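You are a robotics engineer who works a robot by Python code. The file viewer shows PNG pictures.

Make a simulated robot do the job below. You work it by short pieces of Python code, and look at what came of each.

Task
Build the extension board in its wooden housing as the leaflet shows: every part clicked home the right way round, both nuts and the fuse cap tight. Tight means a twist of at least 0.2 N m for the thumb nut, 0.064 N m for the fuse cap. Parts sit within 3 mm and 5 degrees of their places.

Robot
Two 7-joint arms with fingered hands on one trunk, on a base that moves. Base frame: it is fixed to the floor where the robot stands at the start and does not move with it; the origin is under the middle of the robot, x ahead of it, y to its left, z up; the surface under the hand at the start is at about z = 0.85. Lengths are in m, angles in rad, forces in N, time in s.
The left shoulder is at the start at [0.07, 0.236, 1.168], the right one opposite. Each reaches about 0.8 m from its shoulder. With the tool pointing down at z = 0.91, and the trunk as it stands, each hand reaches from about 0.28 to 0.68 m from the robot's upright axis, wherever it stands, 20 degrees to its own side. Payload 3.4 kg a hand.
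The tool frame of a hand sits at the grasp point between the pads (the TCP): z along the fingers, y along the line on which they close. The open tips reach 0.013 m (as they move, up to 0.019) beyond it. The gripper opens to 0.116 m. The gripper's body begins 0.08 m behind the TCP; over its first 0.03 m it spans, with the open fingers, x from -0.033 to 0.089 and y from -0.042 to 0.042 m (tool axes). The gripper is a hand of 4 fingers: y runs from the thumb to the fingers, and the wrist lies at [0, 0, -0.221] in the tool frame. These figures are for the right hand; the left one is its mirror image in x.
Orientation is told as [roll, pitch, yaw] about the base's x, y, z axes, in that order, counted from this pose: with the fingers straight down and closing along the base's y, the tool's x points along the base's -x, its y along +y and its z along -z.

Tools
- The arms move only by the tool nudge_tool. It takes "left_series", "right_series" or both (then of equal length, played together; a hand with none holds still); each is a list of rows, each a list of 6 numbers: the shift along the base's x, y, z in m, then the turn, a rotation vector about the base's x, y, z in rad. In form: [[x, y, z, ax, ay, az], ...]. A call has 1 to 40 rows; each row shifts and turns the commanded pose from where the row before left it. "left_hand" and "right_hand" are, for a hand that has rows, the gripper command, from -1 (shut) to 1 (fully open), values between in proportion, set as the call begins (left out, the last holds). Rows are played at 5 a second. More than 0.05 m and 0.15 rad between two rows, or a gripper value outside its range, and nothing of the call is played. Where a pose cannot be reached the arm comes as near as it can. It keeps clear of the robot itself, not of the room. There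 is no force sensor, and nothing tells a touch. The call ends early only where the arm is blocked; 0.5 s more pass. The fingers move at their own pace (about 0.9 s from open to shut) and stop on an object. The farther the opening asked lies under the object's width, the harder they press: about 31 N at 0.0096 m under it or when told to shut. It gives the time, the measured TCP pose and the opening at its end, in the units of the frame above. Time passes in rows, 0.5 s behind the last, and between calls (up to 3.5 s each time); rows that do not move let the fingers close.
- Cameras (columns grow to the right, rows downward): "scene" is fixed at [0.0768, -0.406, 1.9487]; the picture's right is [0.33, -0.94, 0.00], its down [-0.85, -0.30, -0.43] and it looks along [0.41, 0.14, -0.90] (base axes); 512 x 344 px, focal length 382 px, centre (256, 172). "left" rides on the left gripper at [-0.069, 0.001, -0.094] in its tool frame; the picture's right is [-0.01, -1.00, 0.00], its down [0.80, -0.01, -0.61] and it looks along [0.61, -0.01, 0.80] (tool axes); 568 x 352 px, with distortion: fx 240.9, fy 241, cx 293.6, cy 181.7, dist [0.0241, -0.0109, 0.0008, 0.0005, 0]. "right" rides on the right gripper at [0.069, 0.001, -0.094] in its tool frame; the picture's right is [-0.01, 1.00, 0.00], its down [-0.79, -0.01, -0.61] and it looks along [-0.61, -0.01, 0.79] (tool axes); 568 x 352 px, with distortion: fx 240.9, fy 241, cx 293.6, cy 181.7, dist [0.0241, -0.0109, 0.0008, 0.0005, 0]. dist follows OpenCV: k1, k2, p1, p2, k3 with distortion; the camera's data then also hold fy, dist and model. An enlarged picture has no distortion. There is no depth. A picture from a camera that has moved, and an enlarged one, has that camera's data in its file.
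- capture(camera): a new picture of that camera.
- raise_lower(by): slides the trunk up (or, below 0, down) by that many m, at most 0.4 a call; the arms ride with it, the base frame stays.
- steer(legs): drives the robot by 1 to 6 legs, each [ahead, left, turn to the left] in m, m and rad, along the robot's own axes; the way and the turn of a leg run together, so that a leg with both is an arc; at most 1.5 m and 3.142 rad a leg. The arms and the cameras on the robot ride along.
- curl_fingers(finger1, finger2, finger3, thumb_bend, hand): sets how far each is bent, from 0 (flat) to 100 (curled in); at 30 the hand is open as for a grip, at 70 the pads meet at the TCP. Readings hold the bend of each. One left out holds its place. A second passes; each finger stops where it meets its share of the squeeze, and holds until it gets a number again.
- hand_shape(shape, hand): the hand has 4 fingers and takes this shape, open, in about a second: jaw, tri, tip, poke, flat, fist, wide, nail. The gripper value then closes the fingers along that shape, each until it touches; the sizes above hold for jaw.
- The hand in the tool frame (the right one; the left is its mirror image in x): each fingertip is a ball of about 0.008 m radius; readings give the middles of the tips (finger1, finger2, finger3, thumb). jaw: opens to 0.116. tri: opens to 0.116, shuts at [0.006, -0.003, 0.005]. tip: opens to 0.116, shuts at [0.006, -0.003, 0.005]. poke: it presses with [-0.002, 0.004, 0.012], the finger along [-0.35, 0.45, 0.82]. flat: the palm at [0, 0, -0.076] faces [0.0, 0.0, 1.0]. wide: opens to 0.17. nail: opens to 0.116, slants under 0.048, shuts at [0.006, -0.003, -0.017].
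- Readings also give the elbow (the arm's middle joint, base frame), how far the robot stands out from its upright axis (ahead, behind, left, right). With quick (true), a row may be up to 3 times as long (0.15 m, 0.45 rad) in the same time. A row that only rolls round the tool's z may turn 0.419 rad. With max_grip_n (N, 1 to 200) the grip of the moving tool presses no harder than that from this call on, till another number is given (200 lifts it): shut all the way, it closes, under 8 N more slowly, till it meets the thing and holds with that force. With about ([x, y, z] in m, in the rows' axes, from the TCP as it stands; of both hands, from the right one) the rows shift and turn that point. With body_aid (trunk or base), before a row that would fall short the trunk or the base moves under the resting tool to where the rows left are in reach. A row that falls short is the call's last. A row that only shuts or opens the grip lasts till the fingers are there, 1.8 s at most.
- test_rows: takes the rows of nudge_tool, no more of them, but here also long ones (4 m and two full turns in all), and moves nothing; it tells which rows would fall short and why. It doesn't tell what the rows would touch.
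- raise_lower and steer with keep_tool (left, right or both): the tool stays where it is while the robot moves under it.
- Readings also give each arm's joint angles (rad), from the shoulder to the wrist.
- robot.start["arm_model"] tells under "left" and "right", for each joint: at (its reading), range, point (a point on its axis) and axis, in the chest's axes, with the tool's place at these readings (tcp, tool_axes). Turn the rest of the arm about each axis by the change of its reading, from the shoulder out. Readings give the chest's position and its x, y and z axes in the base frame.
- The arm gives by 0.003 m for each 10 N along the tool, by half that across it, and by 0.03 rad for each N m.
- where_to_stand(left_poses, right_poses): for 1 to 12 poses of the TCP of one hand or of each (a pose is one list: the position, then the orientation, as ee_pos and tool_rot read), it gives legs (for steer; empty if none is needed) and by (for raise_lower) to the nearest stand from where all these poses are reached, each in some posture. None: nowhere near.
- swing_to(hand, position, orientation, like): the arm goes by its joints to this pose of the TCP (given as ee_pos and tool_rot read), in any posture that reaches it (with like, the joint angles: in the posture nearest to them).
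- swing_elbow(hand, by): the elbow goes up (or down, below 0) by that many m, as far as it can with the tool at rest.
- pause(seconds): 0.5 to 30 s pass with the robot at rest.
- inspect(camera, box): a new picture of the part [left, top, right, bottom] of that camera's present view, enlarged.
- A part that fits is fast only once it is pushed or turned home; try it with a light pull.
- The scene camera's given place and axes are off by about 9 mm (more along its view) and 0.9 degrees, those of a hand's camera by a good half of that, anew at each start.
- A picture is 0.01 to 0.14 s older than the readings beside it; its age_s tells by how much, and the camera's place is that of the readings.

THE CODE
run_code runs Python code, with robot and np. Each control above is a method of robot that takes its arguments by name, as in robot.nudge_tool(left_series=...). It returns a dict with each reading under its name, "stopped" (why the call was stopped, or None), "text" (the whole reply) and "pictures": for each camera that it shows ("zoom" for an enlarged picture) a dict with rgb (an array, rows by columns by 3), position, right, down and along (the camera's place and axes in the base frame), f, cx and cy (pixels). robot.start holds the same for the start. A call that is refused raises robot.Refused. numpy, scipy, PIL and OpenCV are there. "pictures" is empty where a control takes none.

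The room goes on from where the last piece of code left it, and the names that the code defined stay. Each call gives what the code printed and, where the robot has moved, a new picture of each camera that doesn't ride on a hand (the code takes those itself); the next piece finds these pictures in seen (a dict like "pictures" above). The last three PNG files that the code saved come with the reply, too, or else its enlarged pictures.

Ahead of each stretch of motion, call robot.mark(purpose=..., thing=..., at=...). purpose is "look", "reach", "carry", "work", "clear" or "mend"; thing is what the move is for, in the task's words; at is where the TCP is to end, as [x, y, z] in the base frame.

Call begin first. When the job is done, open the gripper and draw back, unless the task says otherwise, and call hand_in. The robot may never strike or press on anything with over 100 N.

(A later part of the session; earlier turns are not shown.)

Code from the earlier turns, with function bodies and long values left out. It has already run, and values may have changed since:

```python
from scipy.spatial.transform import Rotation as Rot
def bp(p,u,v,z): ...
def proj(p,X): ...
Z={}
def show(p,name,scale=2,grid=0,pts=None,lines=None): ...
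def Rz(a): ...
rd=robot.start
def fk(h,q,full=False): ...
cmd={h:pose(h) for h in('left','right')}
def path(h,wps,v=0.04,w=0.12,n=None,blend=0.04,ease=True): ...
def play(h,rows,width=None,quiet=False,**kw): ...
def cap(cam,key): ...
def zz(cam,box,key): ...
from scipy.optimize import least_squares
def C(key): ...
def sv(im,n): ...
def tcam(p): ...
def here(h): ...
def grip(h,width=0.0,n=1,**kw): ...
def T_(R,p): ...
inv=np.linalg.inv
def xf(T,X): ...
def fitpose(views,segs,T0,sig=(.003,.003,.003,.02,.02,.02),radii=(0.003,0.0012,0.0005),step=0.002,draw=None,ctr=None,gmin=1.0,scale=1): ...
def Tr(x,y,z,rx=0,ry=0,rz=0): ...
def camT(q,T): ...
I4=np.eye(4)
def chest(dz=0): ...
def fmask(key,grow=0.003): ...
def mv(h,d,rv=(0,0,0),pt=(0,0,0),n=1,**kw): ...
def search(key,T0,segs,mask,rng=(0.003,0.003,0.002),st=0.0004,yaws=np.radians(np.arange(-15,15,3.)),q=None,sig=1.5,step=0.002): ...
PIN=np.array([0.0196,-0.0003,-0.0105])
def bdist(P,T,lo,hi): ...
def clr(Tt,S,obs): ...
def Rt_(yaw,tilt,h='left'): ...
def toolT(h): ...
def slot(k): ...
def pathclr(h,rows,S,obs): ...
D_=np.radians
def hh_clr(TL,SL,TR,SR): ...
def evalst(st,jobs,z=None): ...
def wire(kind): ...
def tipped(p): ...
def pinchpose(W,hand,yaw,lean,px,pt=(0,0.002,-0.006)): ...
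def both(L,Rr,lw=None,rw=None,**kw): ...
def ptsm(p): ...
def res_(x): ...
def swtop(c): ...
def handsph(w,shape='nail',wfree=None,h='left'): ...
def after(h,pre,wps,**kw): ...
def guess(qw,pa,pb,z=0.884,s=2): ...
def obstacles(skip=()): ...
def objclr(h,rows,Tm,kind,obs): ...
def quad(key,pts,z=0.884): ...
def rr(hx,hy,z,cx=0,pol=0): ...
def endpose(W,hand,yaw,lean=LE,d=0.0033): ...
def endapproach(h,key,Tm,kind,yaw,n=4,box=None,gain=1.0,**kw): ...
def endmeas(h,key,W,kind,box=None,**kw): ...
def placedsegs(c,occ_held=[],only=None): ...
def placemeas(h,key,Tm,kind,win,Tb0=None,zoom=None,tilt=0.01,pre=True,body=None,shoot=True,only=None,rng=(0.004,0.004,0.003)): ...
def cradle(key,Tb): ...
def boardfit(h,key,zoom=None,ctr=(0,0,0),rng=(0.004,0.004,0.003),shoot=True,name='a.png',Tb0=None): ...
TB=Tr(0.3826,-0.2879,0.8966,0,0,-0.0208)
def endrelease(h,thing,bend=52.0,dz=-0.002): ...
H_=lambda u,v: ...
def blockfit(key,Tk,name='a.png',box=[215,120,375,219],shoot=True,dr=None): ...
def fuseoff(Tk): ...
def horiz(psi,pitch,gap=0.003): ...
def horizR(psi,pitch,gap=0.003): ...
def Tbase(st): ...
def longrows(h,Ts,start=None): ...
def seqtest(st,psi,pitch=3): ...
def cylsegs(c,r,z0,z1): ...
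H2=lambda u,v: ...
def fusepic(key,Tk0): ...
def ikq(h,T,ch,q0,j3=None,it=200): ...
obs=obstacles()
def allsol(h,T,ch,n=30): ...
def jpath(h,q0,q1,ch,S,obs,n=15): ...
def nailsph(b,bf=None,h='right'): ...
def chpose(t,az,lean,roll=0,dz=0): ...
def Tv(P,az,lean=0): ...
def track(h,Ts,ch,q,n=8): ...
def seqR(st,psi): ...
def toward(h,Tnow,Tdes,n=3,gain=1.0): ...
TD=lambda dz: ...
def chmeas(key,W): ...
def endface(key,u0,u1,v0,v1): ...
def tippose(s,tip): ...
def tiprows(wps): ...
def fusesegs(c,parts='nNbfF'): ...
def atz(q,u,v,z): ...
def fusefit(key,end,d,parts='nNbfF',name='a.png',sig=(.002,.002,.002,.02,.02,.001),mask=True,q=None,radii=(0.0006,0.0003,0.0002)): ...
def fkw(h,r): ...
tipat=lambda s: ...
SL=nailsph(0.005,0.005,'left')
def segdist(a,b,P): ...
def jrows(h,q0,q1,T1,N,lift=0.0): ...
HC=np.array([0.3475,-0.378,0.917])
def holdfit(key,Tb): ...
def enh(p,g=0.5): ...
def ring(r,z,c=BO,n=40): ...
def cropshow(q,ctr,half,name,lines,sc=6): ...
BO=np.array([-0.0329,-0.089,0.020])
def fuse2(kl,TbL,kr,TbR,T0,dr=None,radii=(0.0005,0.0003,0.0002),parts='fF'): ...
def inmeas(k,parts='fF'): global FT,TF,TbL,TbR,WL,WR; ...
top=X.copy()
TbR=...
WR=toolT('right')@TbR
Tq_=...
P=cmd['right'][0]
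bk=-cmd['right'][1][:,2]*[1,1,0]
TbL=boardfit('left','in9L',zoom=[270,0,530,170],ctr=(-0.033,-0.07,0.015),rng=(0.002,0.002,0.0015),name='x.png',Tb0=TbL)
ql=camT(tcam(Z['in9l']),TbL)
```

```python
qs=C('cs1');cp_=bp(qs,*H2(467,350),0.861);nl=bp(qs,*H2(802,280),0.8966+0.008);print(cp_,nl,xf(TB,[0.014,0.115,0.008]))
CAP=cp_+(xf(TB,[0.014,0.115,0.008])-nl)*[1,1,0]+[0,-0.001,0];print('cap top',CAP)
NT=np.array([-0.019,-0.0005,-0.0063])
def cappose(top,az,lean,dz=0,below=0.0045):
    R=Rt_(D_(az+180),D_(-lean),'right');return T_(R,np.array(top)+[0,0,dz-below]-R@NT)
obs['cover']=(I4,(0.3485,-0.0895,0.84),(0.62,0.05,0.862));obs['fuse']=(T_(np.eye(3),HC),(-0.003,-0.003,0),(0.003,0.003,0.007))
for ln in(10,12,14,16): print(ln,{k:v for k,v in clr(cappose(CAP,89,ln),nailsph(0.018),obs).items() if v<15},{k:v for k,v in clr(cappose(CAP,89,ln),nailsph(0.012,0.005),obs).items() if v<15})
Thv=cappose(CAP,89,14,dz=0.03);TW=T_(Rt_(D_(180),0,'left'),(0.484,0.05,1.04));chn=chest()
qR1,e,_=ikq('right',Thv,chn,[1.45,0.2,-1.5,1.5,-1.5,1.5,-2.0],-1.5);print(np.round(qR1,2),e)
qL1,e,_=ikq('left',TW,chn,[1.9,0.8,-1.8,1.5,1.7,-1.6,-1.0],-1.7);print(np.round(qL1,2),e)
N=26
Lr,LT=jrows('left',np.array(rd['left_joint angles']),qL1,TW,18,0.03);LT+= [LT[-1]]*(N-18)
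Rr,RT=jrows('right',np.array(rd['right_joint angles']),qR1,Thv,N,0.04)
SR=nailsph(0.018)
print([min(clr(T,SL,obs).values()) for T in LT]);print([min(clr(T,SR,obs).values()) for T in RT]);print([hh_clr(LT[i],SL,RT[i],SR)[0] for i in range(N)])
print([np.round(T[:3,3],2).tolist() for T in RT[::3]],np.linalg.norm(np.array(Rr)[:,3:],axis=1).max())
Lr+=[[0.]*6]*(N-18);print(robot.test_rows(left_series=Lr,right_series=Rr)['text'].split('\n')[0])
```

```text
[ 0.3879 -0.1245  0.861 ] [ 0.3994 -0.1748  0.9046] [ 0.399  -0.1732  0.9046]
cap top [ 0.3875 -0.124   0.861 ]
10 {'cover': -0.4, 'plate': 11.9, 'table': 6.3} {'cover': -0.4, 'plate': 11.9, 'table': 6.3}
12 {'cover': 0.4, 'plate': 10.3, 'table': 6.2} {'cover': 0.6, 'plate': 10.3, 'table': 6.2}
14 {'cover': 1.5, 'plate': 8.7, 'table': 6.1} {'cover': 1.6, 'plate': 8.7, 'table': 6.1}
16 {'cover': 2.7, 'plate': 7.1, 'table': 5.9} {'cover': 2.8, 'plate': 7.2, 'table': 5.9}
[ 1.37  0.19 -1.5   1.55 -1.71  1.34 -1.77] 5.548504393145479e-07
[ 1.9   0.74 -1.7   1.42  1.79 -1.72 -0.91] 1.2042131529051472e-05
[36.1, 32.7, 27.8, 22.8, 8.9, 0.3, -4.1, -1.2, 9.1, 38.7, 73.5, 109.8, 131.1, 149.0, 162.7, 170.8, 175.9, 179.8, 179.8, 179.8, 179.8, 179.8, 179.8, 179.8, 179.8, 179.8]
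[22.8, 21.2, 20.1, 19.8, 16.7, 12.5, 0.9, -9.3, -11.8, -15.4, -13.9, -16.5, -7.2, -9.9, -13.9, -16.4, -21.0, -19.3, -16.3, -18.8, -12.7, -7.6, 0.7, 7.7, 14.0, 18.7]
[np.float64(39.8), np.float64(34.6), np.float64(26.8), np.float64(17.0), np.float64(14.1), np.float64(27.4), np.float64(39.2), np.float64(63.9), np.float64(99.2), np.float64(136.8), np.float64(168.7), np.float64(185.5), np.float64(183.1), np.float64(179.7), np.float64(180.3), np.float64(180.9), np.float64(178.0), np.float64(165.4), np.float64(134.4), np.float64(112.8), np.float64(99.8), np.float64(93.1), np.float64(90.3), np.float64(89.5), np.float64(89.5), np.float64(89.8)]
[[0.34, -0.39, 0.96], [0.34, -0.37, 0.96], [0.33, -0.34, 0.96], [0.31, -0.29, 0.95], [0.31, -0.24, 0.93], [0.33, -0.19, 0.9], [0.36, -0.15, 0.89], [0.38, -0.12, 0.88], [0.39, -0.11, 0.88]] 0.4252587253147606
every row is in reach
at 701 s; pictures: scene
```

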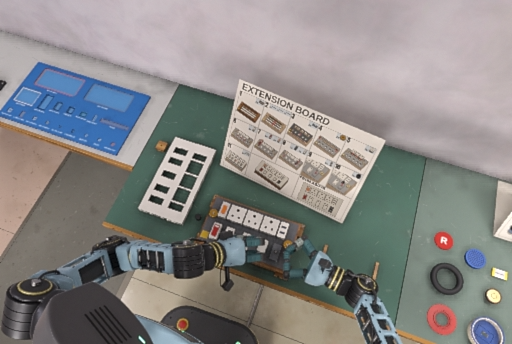

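```python
from scipy.interpolate import PchipInterpolator
def arcrows(h,q0,q1,T1,pts,N,ofin=1.0,ease=0.8):
    cp,cR=chest();p,R=cmd[h];rows=[];Ts=[];P=np.array([p]+[np.array(x,float) for x in pts]+[T1[:3,3]])
    dd=np.r_[0,np.cumsum(np.linalg.norm(np.diff(P,axis=0),axis=1))];cs=PchipInterpolator(dd/dd[-1],P);E=lambda u,k:u-np.sin(2*np.pi*u)/(2*np.pi)*k
    R_0=cR@fk(h,q0)[1];e0=Rot.from_matrix(R@R_0.T).as_rotvec()
    for u in np.arange(1,N+1)/N:
        s=E(min(u/ofin,1),ease*0.7);Rn_=Rot.from_rotvec(e0*(1-s)).as_matrix()@cR@fk(h,q0+s*(q1-q0))[1] if s<0.9999 else T1[:3,:3]
        T=T_(Rn_,cs(E(u,ease)));rows.append([float(x) for x in np.r_[T[:3,3]-p,Rot.from_matrix(T[:3,:3]@R.T).as_rotvec()]]);p,R=T[:3,3],T[:3,:3];Ts.append(T)
    return rows,Ts
Thv=cappose(CAP,89,15,dz=0.03);qR1,e,_=ikq('right',Thv,chn,qR1,-1.5)
N=30
Lr,LT=arcrows('left',np.array(rd['left_joint angles']),qL1,TW,[(0.34,-0.28,1.02),(0.40,-0.13,1.05)],17);LT+=[LT[-1]]*(N-17);Lr+=[[0.]*6]*(N-17)
Rr,RT=arcrows('right',np.array(rd['right_joint angles']),qR1,Thv,[(0.35,-0.40,0.995),(0.365,-0.32,1.005),(0.383,-0.17,0.99),(0.387,-0.115,0.95)],N,ofin=0.8)
cl=[min(clr(T,SL,obs).values()) for T in LT];cr=[min(clr(T,SR,obs).values()) for T in RT];hh=[float(hh_clr(LT[i],SL,RT[i],SR)[0]) for i in range(N)];print(cl,cr,hh,sep='\n')
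print(np.linalg.norm(np.array(Rr)[:,3:],axis=1).max(),np.linalg.norm(np.array(Lr)[:,:3],axis=1).max());print(robot.test_rows(left_series=Lr,right_series=Rr)['text'].split('\n')[0])
```

```text
[43.8, 52.8, 65.0, 82.4, 99.1, 109.2, 120.1, 131.5, 149.2, 157.8, 169.3, 182.2, 187.0, 185.5, 184.3, 181.8, 179.8, 179.8, 179.8, 179.8, 179.8, 179.8, 179.8, 179.8, 179.8, 179.8, 179.8, 179.8, 179.8, 179.8]
[27.7, 29.3, 32.5, 33.3, 35.1, 37.6, 37.6, 32.9, 34.5, 33.5, 45.9, 65.2, 73.9, 71.7, 69.0, 66.5, 68.0, 70.6, 64.2, 56.9, 49.1, 41.6, 36.1, 32.7, 28.4, 24.7, 22.2, 20.7, 19.5, 18.4]
[48.8, 55.7, 66.2, 82.5, 98.0, 117.8, 142.5, 162.7, 184.9, 200.9, 212.4, 209.8, 194.3, 177.9, 165.4, 146.4, 137.5, 128.5, 94.7, 69.8, 58.5, 59.3, 65.3, 74.4, 77.3, 80.5, 83.4, 86.0, 88.1, 90.0]
0.4002175219057497 0.04698741809735006
every row is in reach
at 701 s; pictures: scene
```

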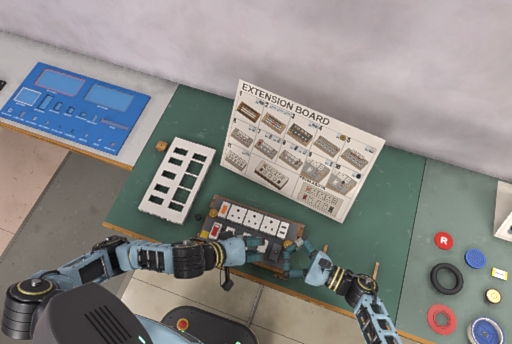

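```python
N=34
Lr,LT=arcrows('left',np.array(rd['left_joint angles']),qL1,TW,[(0.34,-0.28,1.02),(0.40,-0.13,1.05)],19);LT+=[LT[-1]]*(N-19);Lr+=[[0.]*6]*(N-19)
Rr,RT=arcrows('right',np.array(rd['right_joint angles']),qR1,Thv,[(0.35,-0.40,1.005),(0.365,-0.32,1.015),(0.383,-0.17,0.995),(0.387,-0.115,0.95)],N,ofin=0.8)
cr=[min(clr(T,SR,obs).values()) for T in RT];hh=[float(hh_clr(LT[i],SL,RT[i],SR)[0]) for i in range(N)];print(cr,min(hh))
t=robot.test_rows(left_series=Lr,right_series=Rr)['text'].split('\n')[0];assert 'every row' in t and min(hh)>40 and min(cr)>15
robot.mark(purpose='reach',thing='fuse cap',at=[float(x) for x in cappose(CAP,89,15)[:3,3]])
both(Lr,Rr,rw=0.022,quick=True);print(rd['time'],rd['right_fingertips'],rd['chest position'],rd['left_elbow'])
p=cap('right','cp0');show(p,'a.png',2)
uv=proj(C('cp0'),CAP)[0];zz('right',[uv[0]-48,uv[1]-32,uv[0]+48,uv[1]+27],'cp0z');show(enh(Z['cp0z'],0.6),'b.png',2)
p=cap('left','cv1');show(p,'c.png',2)
```

```text
[27.9, 29.3, 31.9, 35.1, 35.4, 38.7, 42.6, 45.2, 42.9, 45.8, 45.4, 49.0, 64.4, 83.0, 82.7, 80.7, 77.5, 74.3, 74.1, 75.7, 71.6, 65.1, 58.0, 49.1, 42.0, 36.7, 33.8, 29.5, 26.3, 23.4, 21.6, 20.4, 19.3, 18.4] 48.1
left pos [0.4868 0.0492 1.0365] rot [-0.002  0.006  3.136] err mm [ 2.8 -0.8 -3.5] erot [ 0.002 -0.006 -0.006] w 0.0003 q [1.759, 0.749, -1.497, 1.44, 1.669, -1.801, -0.88]
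right pos [ 0.3911 -0.106   0.8837] rot [ 0.003  0.259 -1.586] err mm [ 2.8 -2.  -1.6] erot [-0.003 -0.003  0.001] w 0.0217 q [1.335, 0.209, -1.468, 1.58, -1.742, 1.351, -1.772]
708.5 [[0.0188, 0.0192, -0.0171], [-0.0189, 0.0196, -0.0169], [-0.0191, -0.0188, -0.0178], [0.0193, -0.0193, -0.0166]] [-0.0399, -0.1883, 1.1474] [0.2494, 0.1914, 1.1888]
at 709 s; pictures: scene, a.png, b.png, c.png
```

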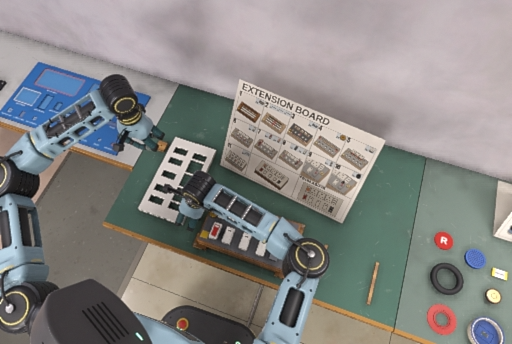

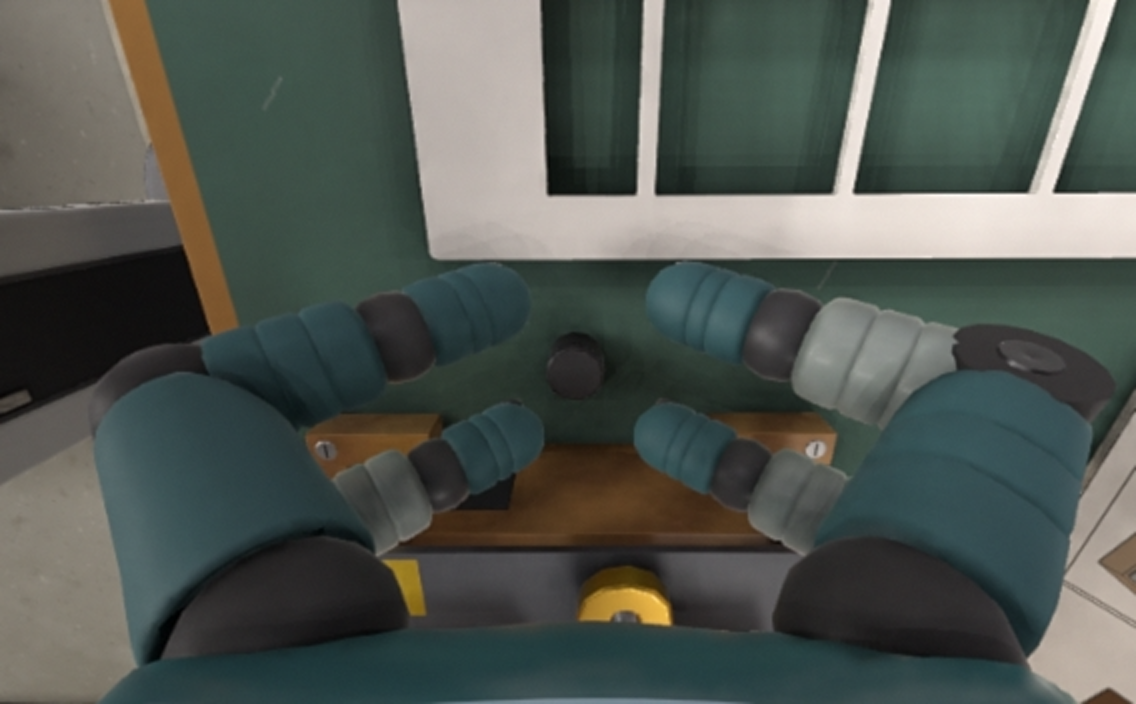

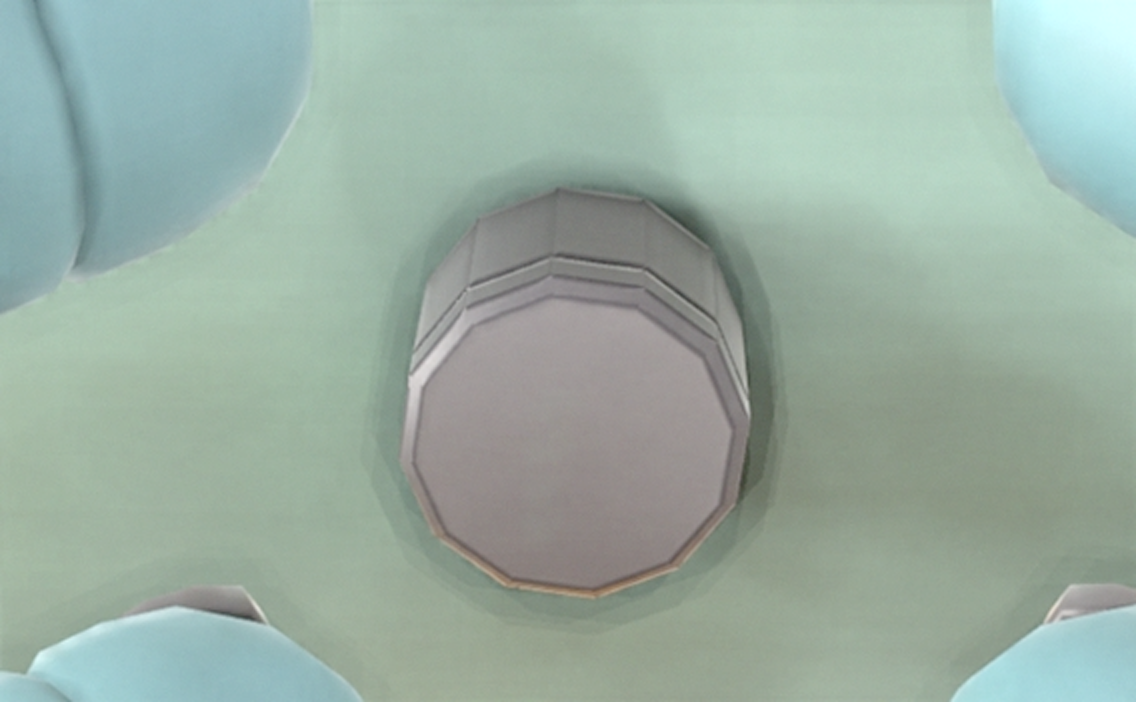

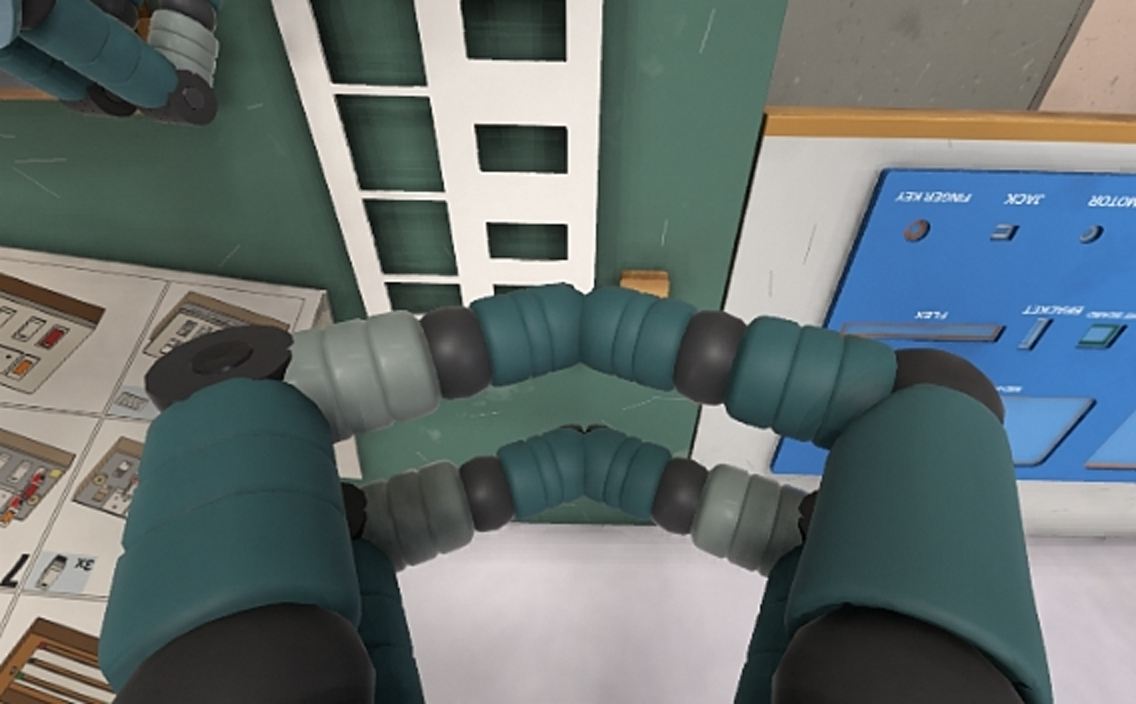

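```python
def here_(h): return here(h)
Tt=toolT('right');q=tcam(Z['cp0z']);qw=camT(q,inv(Tt))
topv=[(553,294),(638,304),(705,357),(733,430),(722,504),(671,563),(594,588),(511,578),(446,533),(415,462),(422,386),(472,322)]
botv={-1:(478,218),0:(557,187),1:(642,198),2:(709,247)};linev={-1:(468,286),0:(554,255),1:(643,267),2:(714,320)};outv={-1:(466,306),0:(552,277),1:(643,287),2:(717,340),4:(736,503),5:(678,570),6:(596,599),7:(507,587),8:(437,538),9:(401,460)}
def capres(x,show_=False):
    cx,cy,a,Ri,Ro,H,zl,zo=x;zt=0.8485;V=lambda k,r,z:[cx+r*np.cos(a-k*np.pi/6),cy+r*np.sin(a-k*np.pi/6),zt+z]
    X=[V(k,Ri,H) for k in range(12)]+[V(k,Ro,0.0005) for k in botv]+[V(k,Ro,zl) for k in linev]+[V(k,Ro,zo) for k in outv]
    U=np.array([H2(*u) for u in topv+list(botv.values())+list(linev.values())+list(outv.values())]);return (proj(qw,np.array(X))-U).ravel()
s=least_squares(capres,[0.3875,-0.124,np.pi/2,0.008,0.009,0.013,0.010,0.012],x_scale=1e-3,loss='soft_l1');print(np.round(s.x,4),np.degrees(s.x[2]),np.abs(s.fun).mean())
print('cover edge',bp(C('cp0'),*H2(600,259),0.8625),bp(C('cp0'),*H2(1000,258),0.8625),'housing foot',bp(C('cp0'),*H2(590,446),0.8485))
```

```text
[ 0.387  -0.1262  1.6688  0.0082  0.009   0.0149  0.0113  0.0144] 95.61580943386511 0.5133072126042499
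cover edge [ 0.3953 -0.0922  0.8625] [ 0.5033 -0.0944  0.8625] housing foot [ 0.3913 -0.1604  0.8485]
at 709 s; pictures: none, as the robot has not moved
```

```python
CAP=np.array([0.387,-0.1262,0.8633]);LEAN=12;AZ=87
Tg=cappose(CAP,AZ,LEAN,below=0.004);print({k:v for k,v in clr(Tg,nailsph(0.018),obs).items() if v<15})
def capsegs(c,inner=True,line=True):
    V=lambda k,r,z:(r*np.cos(k*np.pi/6),r*np.sin(k*np.pi/6),z);s=[]
    for k in range(12):
        n=np.array([np.cos((k+.5)*np.pi/6),np.sin((k+.5)*np.pi/6)]);f=n@np.array(c[:2])-0.0087
        if inner: s.append((V(k,0.0082,0),V(k+1,0.0082,0),0))
        if f>0.015:
            s.append((V(k,0.009,-0.0144),V(k+1,0.009,-0.0144),0))
            if line: s.append((V(k,0.009,-0.0036),V(k+1,0.009,-0.0036),0))
    return s
def capfit(h,key,T0,name='a.png',sig=(.002,.002,.002,.004,.004,.1),rng=(0.003,0.003,0.0001),yaws=np.radians(np.arange(-15,15,3.)),half=52,pre=True):
    """T0: guess of the cap's top in the tool frame"""
    p=cap(h,'tmp');uv=proj(tcam(p),xf(T0,[0,0,-0.004]))[0];zz(h,[uv[0]-half,uv[1]-half*0.62,uv[0]+half,uv[1]+half*0.62],key)
    Z[key]['raw']=Z[key]['rgb'];Z[key]['rgb']=enh(Z[key],0.6)['rgb'];q=tcam(Z[key]);m=fmask(key,0.0005);segs=capsegs(xf(inv(T0),q['position']));dr={}
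    T=search(key,T0,segs,m,rng,st=0.0002,yaws=yaws,step=0.001,sig=1.0) if pre else T0
    T=fitpose([(key,q,m)],capsegs(xf(inv(T),q['position'])),T,sig=sig,radii=(0.0003,0.0002,0.0002),step=0.0005,draw=dr,scale=2,gmin=0.5);sv(dr[key],name)
    print('  cap top in tool',np.round(T[:3,3]*1000,2),'axis',np.round(T[:3,2],3),'world',np.round((toolT(h)@T)[:3,3]*1000,1));return T
WC=T_(Rz(s.x[2]),CAP)
rows=toward('right',toolT('right'),Tr(0,0,0.003)@Tg,5);print(pathclr('right',rows,nailsph(0.018),obs))
play('right',rows,width=0.019)
Tc=capfit('right','cp1',inv(toolT('right'))@WC,yaws=(-0.02,0,0.02),rng=(0.003,0.003,0.001));print('want',np.round(xf(inv(Tg),CAP)*1000,2))
```

```text
{'cover': 3.7, 'plate': 7.4, 'table': 9.0}
{'cover': 7.8, 'nutL': 20.9, 'plate': 10.3, 'table': 13.8}
right pos [ 0.388  -0.1045  0.8601] rot [ 0.005  0.214 -1.626] err mm [ 3.2 -0.8 -1.9] erot [ 0.002 -0.008 -0.001] w 0.0185 q [1.319, 0.175, -1.517, 1.552, -1.784, 1.347, -1.712]
  search 1.81 [ 0.4 -1.   0.4] -1
  fit n=186 med=0.048mm inl=1.00 dx=[ 0.1 -0.1  0.1 -3.4 -4.5  8.8]
  cap top in tool [-19.2   -0.17  -8.22] axis [ 0.206  0.002 -0.979] world [ 388.  -125.6  863.8]
want [-18.17  -0.5  -10.21]
at 710 s; pictures: scene, a.png
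```

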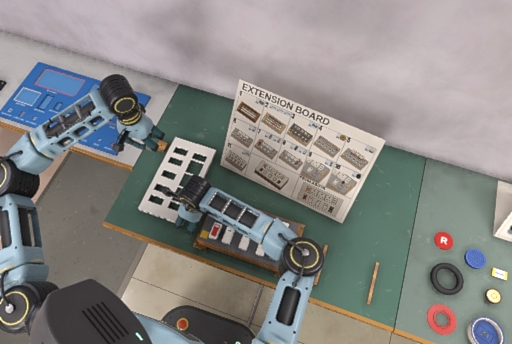

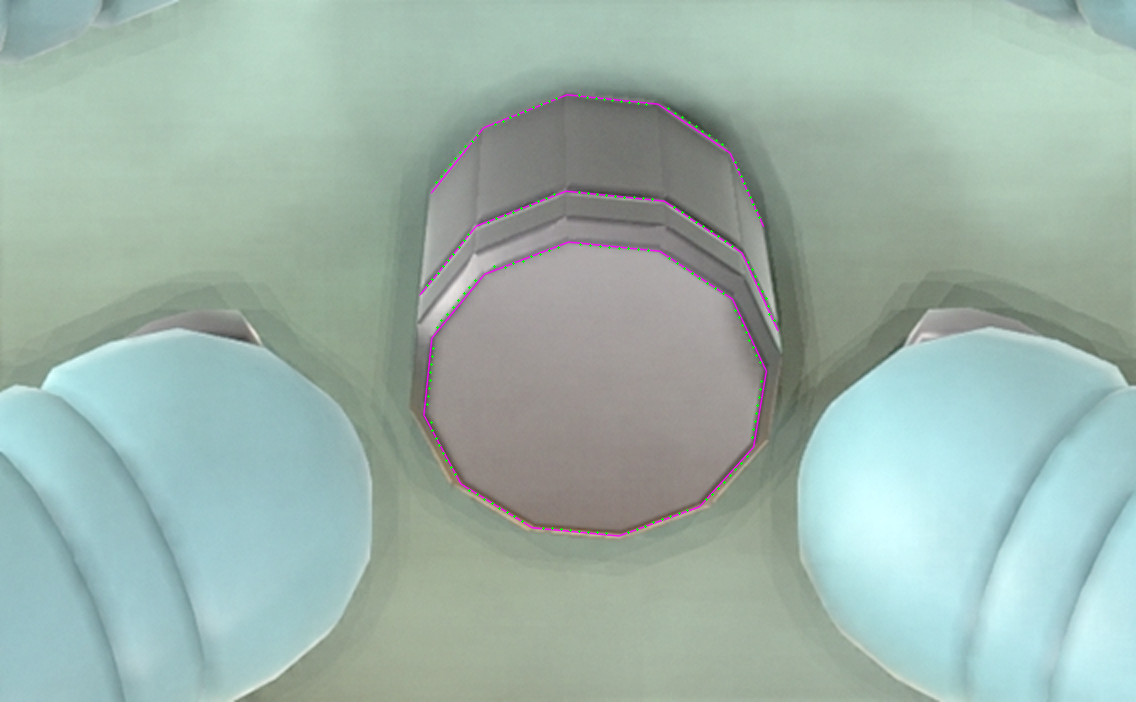

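```python
WC=toolT('right')@Tc;R=cmd['right'][1];d=R@(Tc[:3,3]-xf(inv(Tg),CAP))
play('right',[list(d*0.6)+[0,0,0],list(d*0.4)+[0,0,0]])
grip('right',0.0,max_grip_n=6);print(rd['right_fingertips'])
Tc=capfit('right','cp2',inv(toolT('right'))@WC,rng=(0.002,0.002,0.001),sig=(.002,.002,.002,.02,.02,.1))
```

```text
right pos [ 0.387  -0.1053  0.8584] rot [ 0.005  0.214 -1.626] err mm [ 1.9 -0.9 -1.4] erot [ 0.002 -0.008 -0.001] w 0.0185 q [1.318, 0.178, -1.518, 1.555, -1.787, 1.344, -1.71]
right pos [ 0.3874 -0.1055  0.8583] rot [ 0.005  0.214 -1.626] err mm [ 2.3 -1.1 -1.5] erot [ 0.002 -0.008 -0.001] w 0.001 q [1.318, 0.178, -1.518, 1.553, -1.785, 1.344, -1.712]
[[0.0187, 0.0068, -0.0183], [-0.0194, 0.0118, -0.0175], [-0.0192, -0.0108, -0.0169], [0.0188, -0.0059, -0.0176]]
  search 1.78 [0.2 0.8 0.8] 0
  fit n=135 med=0.045mm inl=1.00 dx=[-0.3  0.  -0.8 -5.1 -3.6  4.4]
  cap top in tool [-17.8   -0.19  -9.19] axis [ 0.203 -0.002 -0.979] world [ 387.2 -125.8  863.8]
at 712 s; pictures: scene, a.png
```

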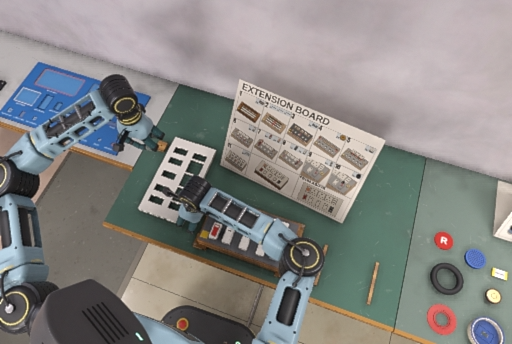

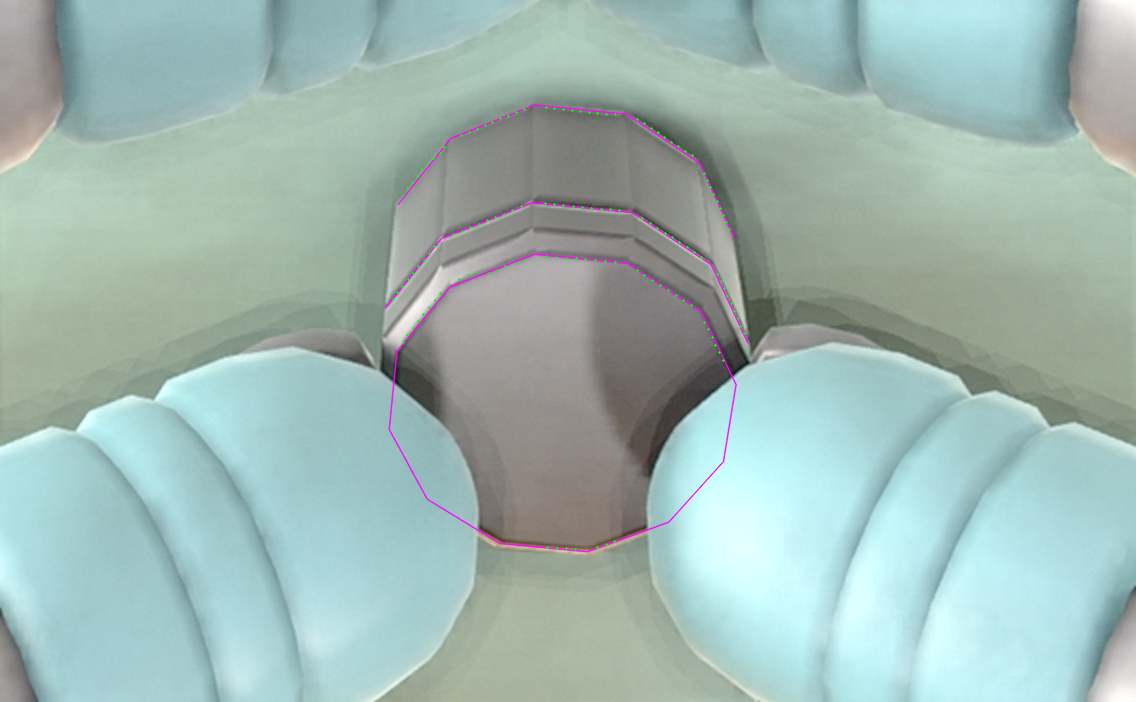

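```python
robot.mark(purpose='carry',thing='fuse cap',at=[float(x) for x in cappose(HC+[0,0,0.026],AZ,LEAN)[:3,3]])
play('right',[[0,0.0005,0.004,0,0,0],[0,0.001,0.008,0,0,0]]);print(rd['right_fingertips'])
Tc=capfit('right','cp3',Tc,rng=(0.001,0.001,0.001),sig=(.001,.001,.001,.05,.05,.1))
```

```text
right pos [ 0.3868 -0.1039  0.868 ] rot [ 0.005  0.214 -1.626] err mm [ 1.7 -1.  -3.8] erot [ 0.002 -0.008 -0.001] w 0.0009 q [1.333, 0.175, -1.506, 1.562, -1.773, 1.363, -1.703]
[[0.0187, 0.0068, -0.0183], [-0.0194, 0.0118, -0.0175], [-0.0192, -0.0108, -0.0169], [0.0188, -0.0059, -0.0176]]
  search 1.85 [0.4 0.  0.6] 0
  fit n=136 med=0.044mm inl=1.00 dx=[ -0.4   0.1  -0.8  -0.7 -11.9   3.9]
  cap top in tool [-17.8   -0.27  -9.02] axis [ 0.191 -0.001 -0.982] world [ 385.8 -123.6  874.6]
at 713 s; pictures: scene, a.png
```

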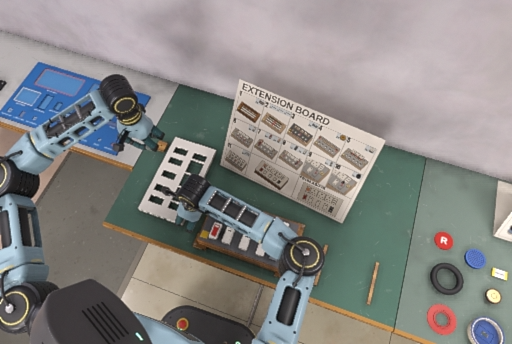

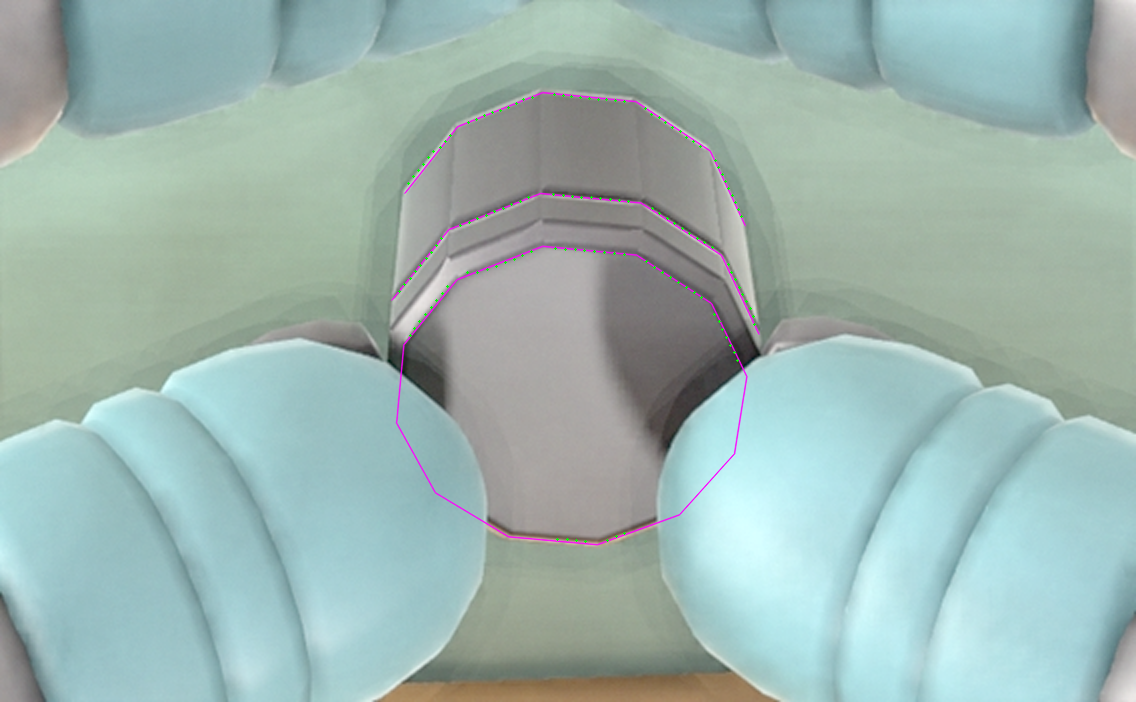

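```python
def capat(top,az,Tc):
    """tool pose that has the held cap upright with its top at 'top'"""
    R=Rt_(D_(az+180),D_(-LEAN),'right');a=R@Tc[:3,2];R=Rot.from_rotvec(np.cross(a,[0,0,1])).as_matrix()@R;return T_(R,np.array(top)-R@Tc[:3,3])
HC=np.array([0.347,-0.378,0.9175]);AZ=118
Th=capat(HC+[0,0,0.007+0.004+0.015],AZ,Tc);P,R=cmd['right']
A=capat((0.382,-0.125,0.935),89,Tc);B=capat((0.36,-0.19,0.952),97,Tc);Cc=capat((0.348,-0.35,0.952),AZ-2,Tc)
rows=path('right',[(T[:3,3],T[:3,:3]) for T in(A,B,Cc,Th)],v=0.028,w=0.1,blend=0.03)
p,R=cmd['right'];bot=[]
for r in rows:
    p=p+r[:3];R=Rot.from_rotvec(r[3:]).as_matrix()@R;X=xf(T_(R,p)@Tc,ring(0.009,-0.015,(0,0),12));bot.append(min(round(float(bdist(X,*o).min()*1000),1) for o in obs.values()))
print(len(rows),bot,pathclr('right',rows,nailsph(0.012,0.006),obs));print(robot.test_rows(right_series=rows)['text'].split('\n')[0])
assert min(bot)>3.5
play('right',rows);print(rd['right_fingertips'])
Tc=capfit('right','cp4',Tc,rng=(0.001,0.001,0.001),sig=(.001,.001,.001,.05,.05,.1),name='b.png')
TbR=boardfit('right','cp4R',zoom=[150,0,440,290],ctr=(-0.033,-0.07,0.015),rng=(0.005,0.005,0.003),name='a.png',Tb0=inv(toolT('right'))@WR)
Cb=inv(TbR)@Tc;print('cap bottom - bore',np.round((xf(Cb,[0,0,-0.015])-BO)*1000,2),'axis',np.round(Cb[:3,2],3))
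```

```text
14 [23.0, 22.5, 26.3, 23.6, 19.6, 20.9, 21.4, 21.4, 21.4, 21.4, 21.4, 20.3, 7.1, 6.3] {'cover': 22.2, 's4_top': 22.8, 'nutL': 24.7, 'plate': 15.1, 'fuse': 15.6}
every row is in reach
right pos [ 0.3423 -0.3608  0.936 ] rot [ 0.002  0.191 -1.079] err mm [ 4.1  0.1 -2. ] erot [ 0.001 -0.003  0.003] w 0.0007 q [1.321, 1.047, -1.297, 2.121, -1.473, 1.566, -2.562]
[[0.0187, 0.0068, -0.0183], [-0.0194, 0.0118, -0.0175], [-0.0192, -0.0108, -0.0169], [0.0188, -0.0059, -0.0176]]
  search 1.71 [ 0.6 -0.2  0.6] 3
  fit n=120 med=0.038mm inl=1.00 dx=[ -0.4  -0.   -0.5   8.1 -33.  -19.2]
  cap top in tool [-17.57  -0.07  -9.05] axis [ 0.161  0.013 -0.987] world [ 352.4 -378.8  942. ]
  search 1.88 [-0.2 -1.8 -0.6] 0
  fit n=270 med=0.041mm inl=0.90 dx=[-0.  -0.2  0.4 -2.6  1.  -4.4]
  board [ 381.96 -290.62  897.51] rv [ -2.2   1.3 -22.2]
cap bottom - bore [4.93 0.43 9.29] axis [ 0.023 -0.023  0.999]
at 717 s; pictures: scene, b.png, a.png
```

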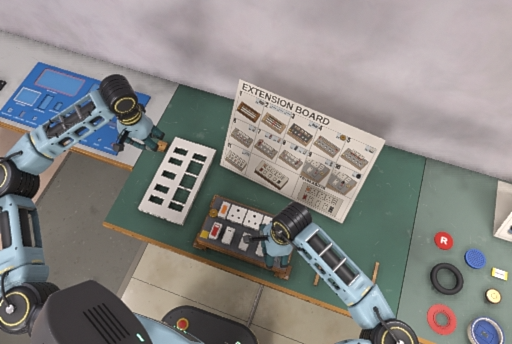

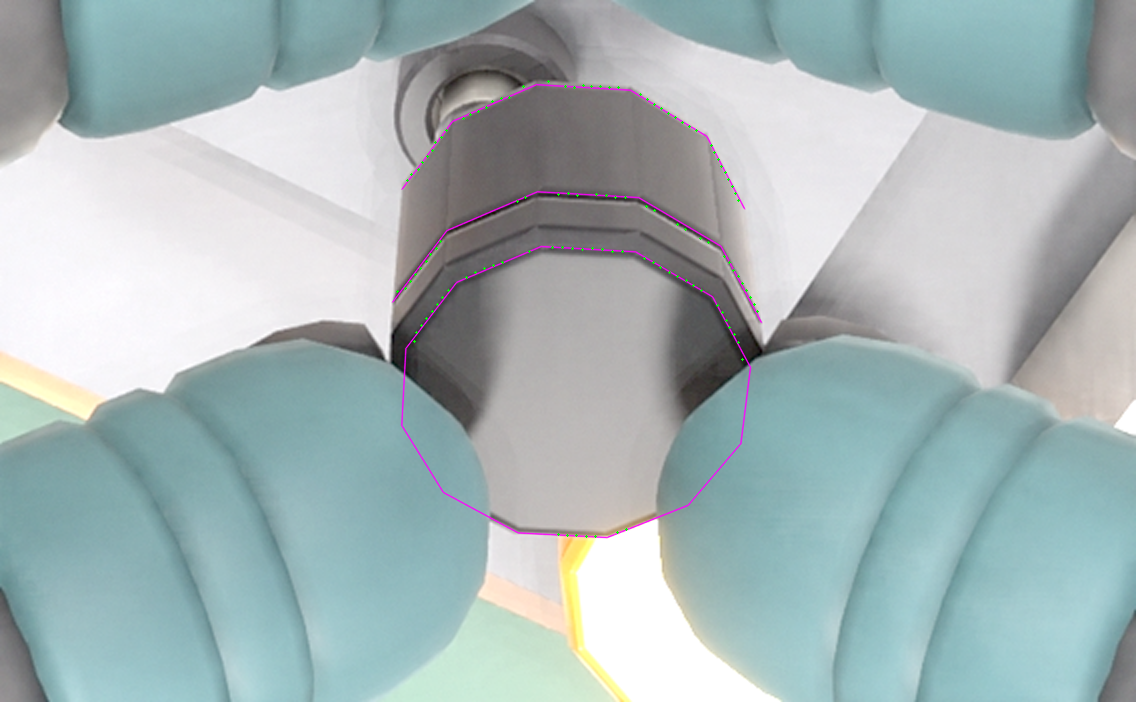

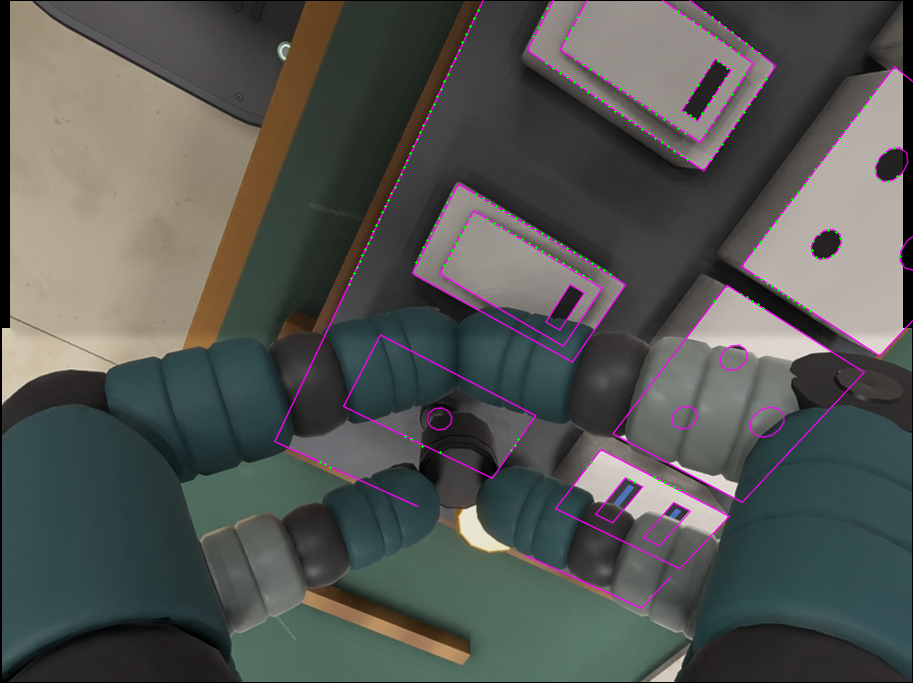

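```python
def capmeas(k,sig=(.001,.001,.001,.05,.05,.1),**kw):
    global Tc,TbR,WR,Cb
    Tc=capfit('right',k,Tc,rng=(0.0012,0.0012,0.001),sig=sig,name='b.png',**kw)
    TbR=boardfit('right',k+'R',zoom=[150,0,440,290],ctr=(-0.033,-0.07,0.015),rng=(0.003,0.003,0.003),name='a.png',Tb0=inv(toolT('right'))@WR)
    WR=toolT('right')@TbR;Cb=inv(TbR)@Tc;print('cap bottom - bore',np.round((xf(Cb,[0,0,-0.015])-BO)*1000,2),'axis',np.round(Cb[:3,2],3))
WR=toolT('right')@TbR;cb=xf(Cb,[0,0,-0.015]);d=WR[:3,:3]@(BO-cb);rv_=WR[:3,:3]@np.cross(Cb[:3,2],[0,0,1]);pt=xf(Tc,[0,0,-0.015])
c=cmd['right'][1]@pt;c2=Rot.from_rotvec(rv_).as_matrix()@c;dd=np.array([d[0],d[1],0])+c-c2
rows=[list(dd*0.45)+list(rv_*0.5),list(dd*0.45)+list(rv_*0.5),list(dd*0.1+[0,0,-0.0012])+[0,0,0],[0,0,-0.0032,0,0,0],[0,0,-0.0025,0,0,0]]
play('right',[[float(x) for x in r] for r in rows]);capmeas('cp5')
```

```text
right pos [ 0.3347 -0.3621  0.9302] rot [ 0.011  0.159 -1.079] err mm [ 1.6 -1.1 -0.4] erot [ 0.    -0.004  0.001] w 0.0007 q [1.312, 1.061, -1.309, 2.175, -1.517, 1.559, -2.527]
  search 1.81 [0. 0. 0.] 0
  fit n=130 med=0.037mm inl=0.98 dx=[ -0.1  -0.    0.1 -16.9 -39.8  -0.5]
  cap top in tool [-17.66  -0.03  -9.21] axis [ 0.119  0.004 -0.993] world [ 344.4 -380.   936.6]
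  search 1.8 [ 0.2 -0.2 -0.2] 0
  fit n=204 med=0.036mm inl=0.94 dx=[-0.  -0.1  0.4  1.5  1.8 -0.5]
  board [ 382.15 -290.95  897.77] rv [ -0.7   3.  -22.7]
cap bottom - bore [-3.11 -0.31  3.63] axis [ 0.01  -0.038  0.999]
at 718 s; pictures: scene, b.png, a.png
```

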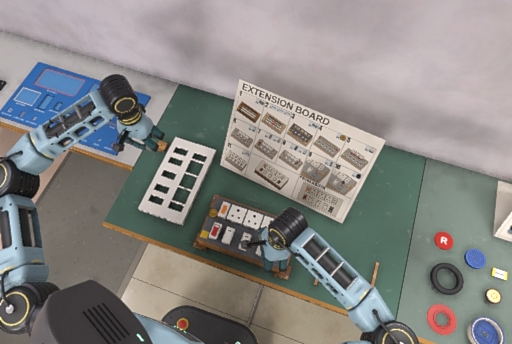

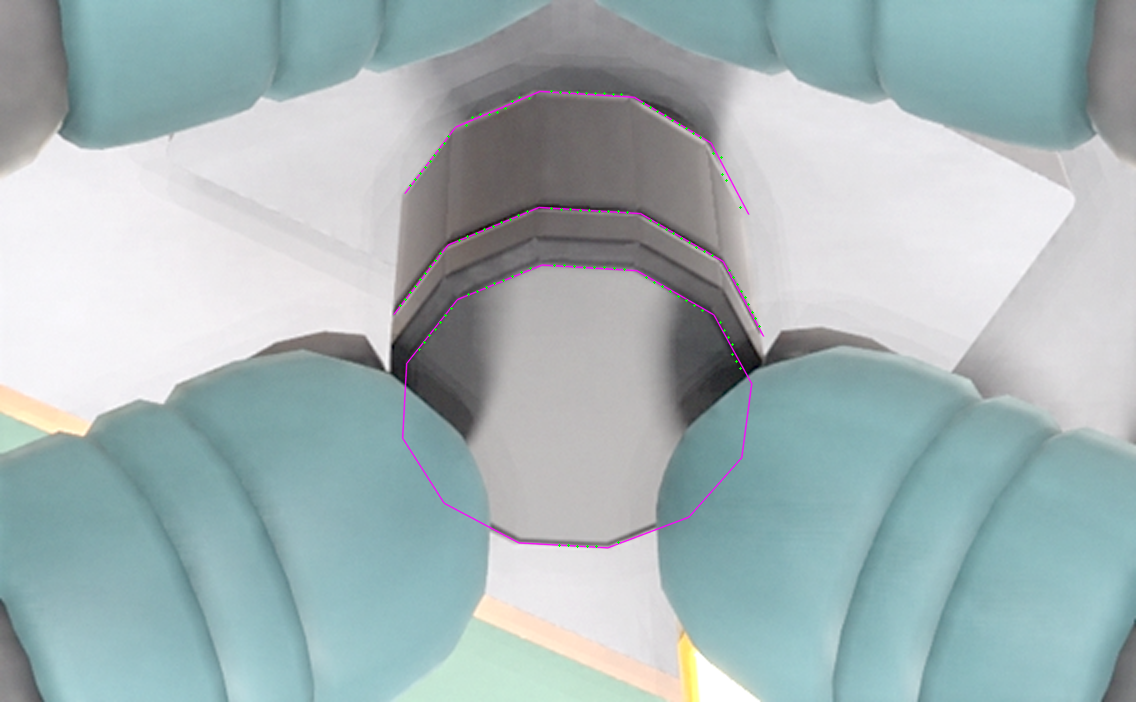

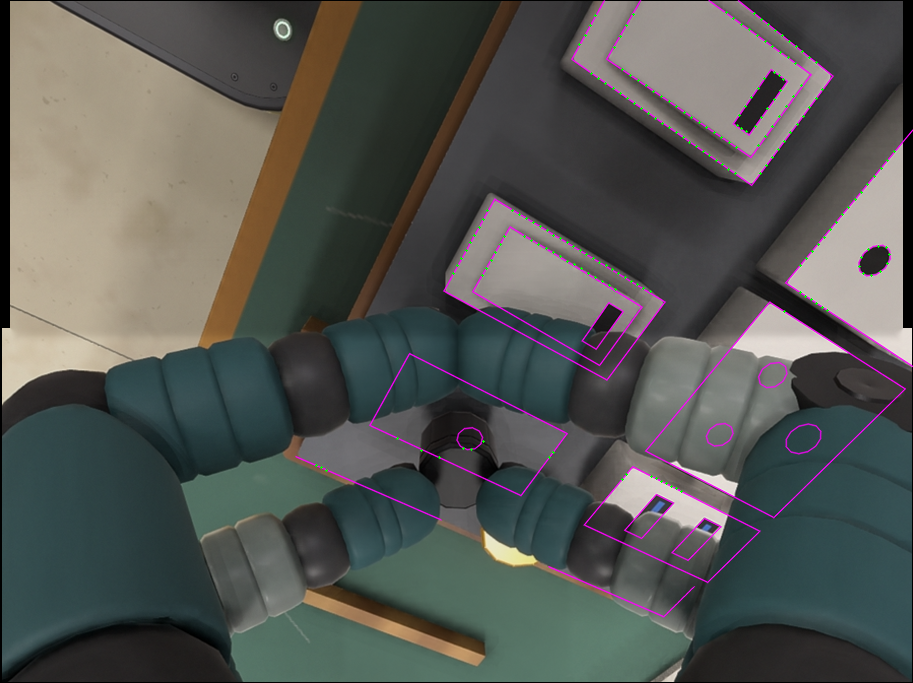

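```python
def capfix(dz,gain=0.9,level=1.0,n=2):
    cb=xf(Cb,[0,0,-0.015]);d=WR[:3,:3]@(BO-cb)*gain;rv_=WR[:3,:3]@np.cross(Cb[:3,2],[0,0,1])*level
    return mv('right',[d[0],d[1],dz],rv_,pt=xf(Tc,[0,0,-0.015]),n=n)
capfix(-0.002,0.85);capmeas('cp6')
```

```text
right pos [ 0.3371 -0.3613  0.9275] rot [ 0.001  0.126 -1.081] err mm [ 1.5 -0.8 -0.4] erot [ 0.005 -0.002  0.001] w 0.0007 q [1.319, 1.035, -1.323, 2.168, -1.546, 1.58, -2.505]
  search 1.83 [0.4 0.2 0.4] 0
  fit n=134 med=0.025mm inl=1.00 dx=[-0.3 -0.2 -0.3 11.  -7.7  4.1]
  cap top in tool [-17.57  -0.05  -9.29] axis [ 0.113  0.016 -0.993] world [ 346.7 -378.5  933.6]
  search 1.83 [-0.2  0.6 -0.2] 0
  fit n=201 med=0.038mm inl=0.94 dx=[ 0.1  0.1 -0.5  0.1  0.9 -0.1]
  board [ 382.1  -290.27  897.07] rv [ -0.6   3.9 -22.9]
cap bottom - bore [-0.8   0.02  1.38] axis [ 0.014 -0.003  1.   ]
at 719 s; pictures: scene, b.png, a.png
```

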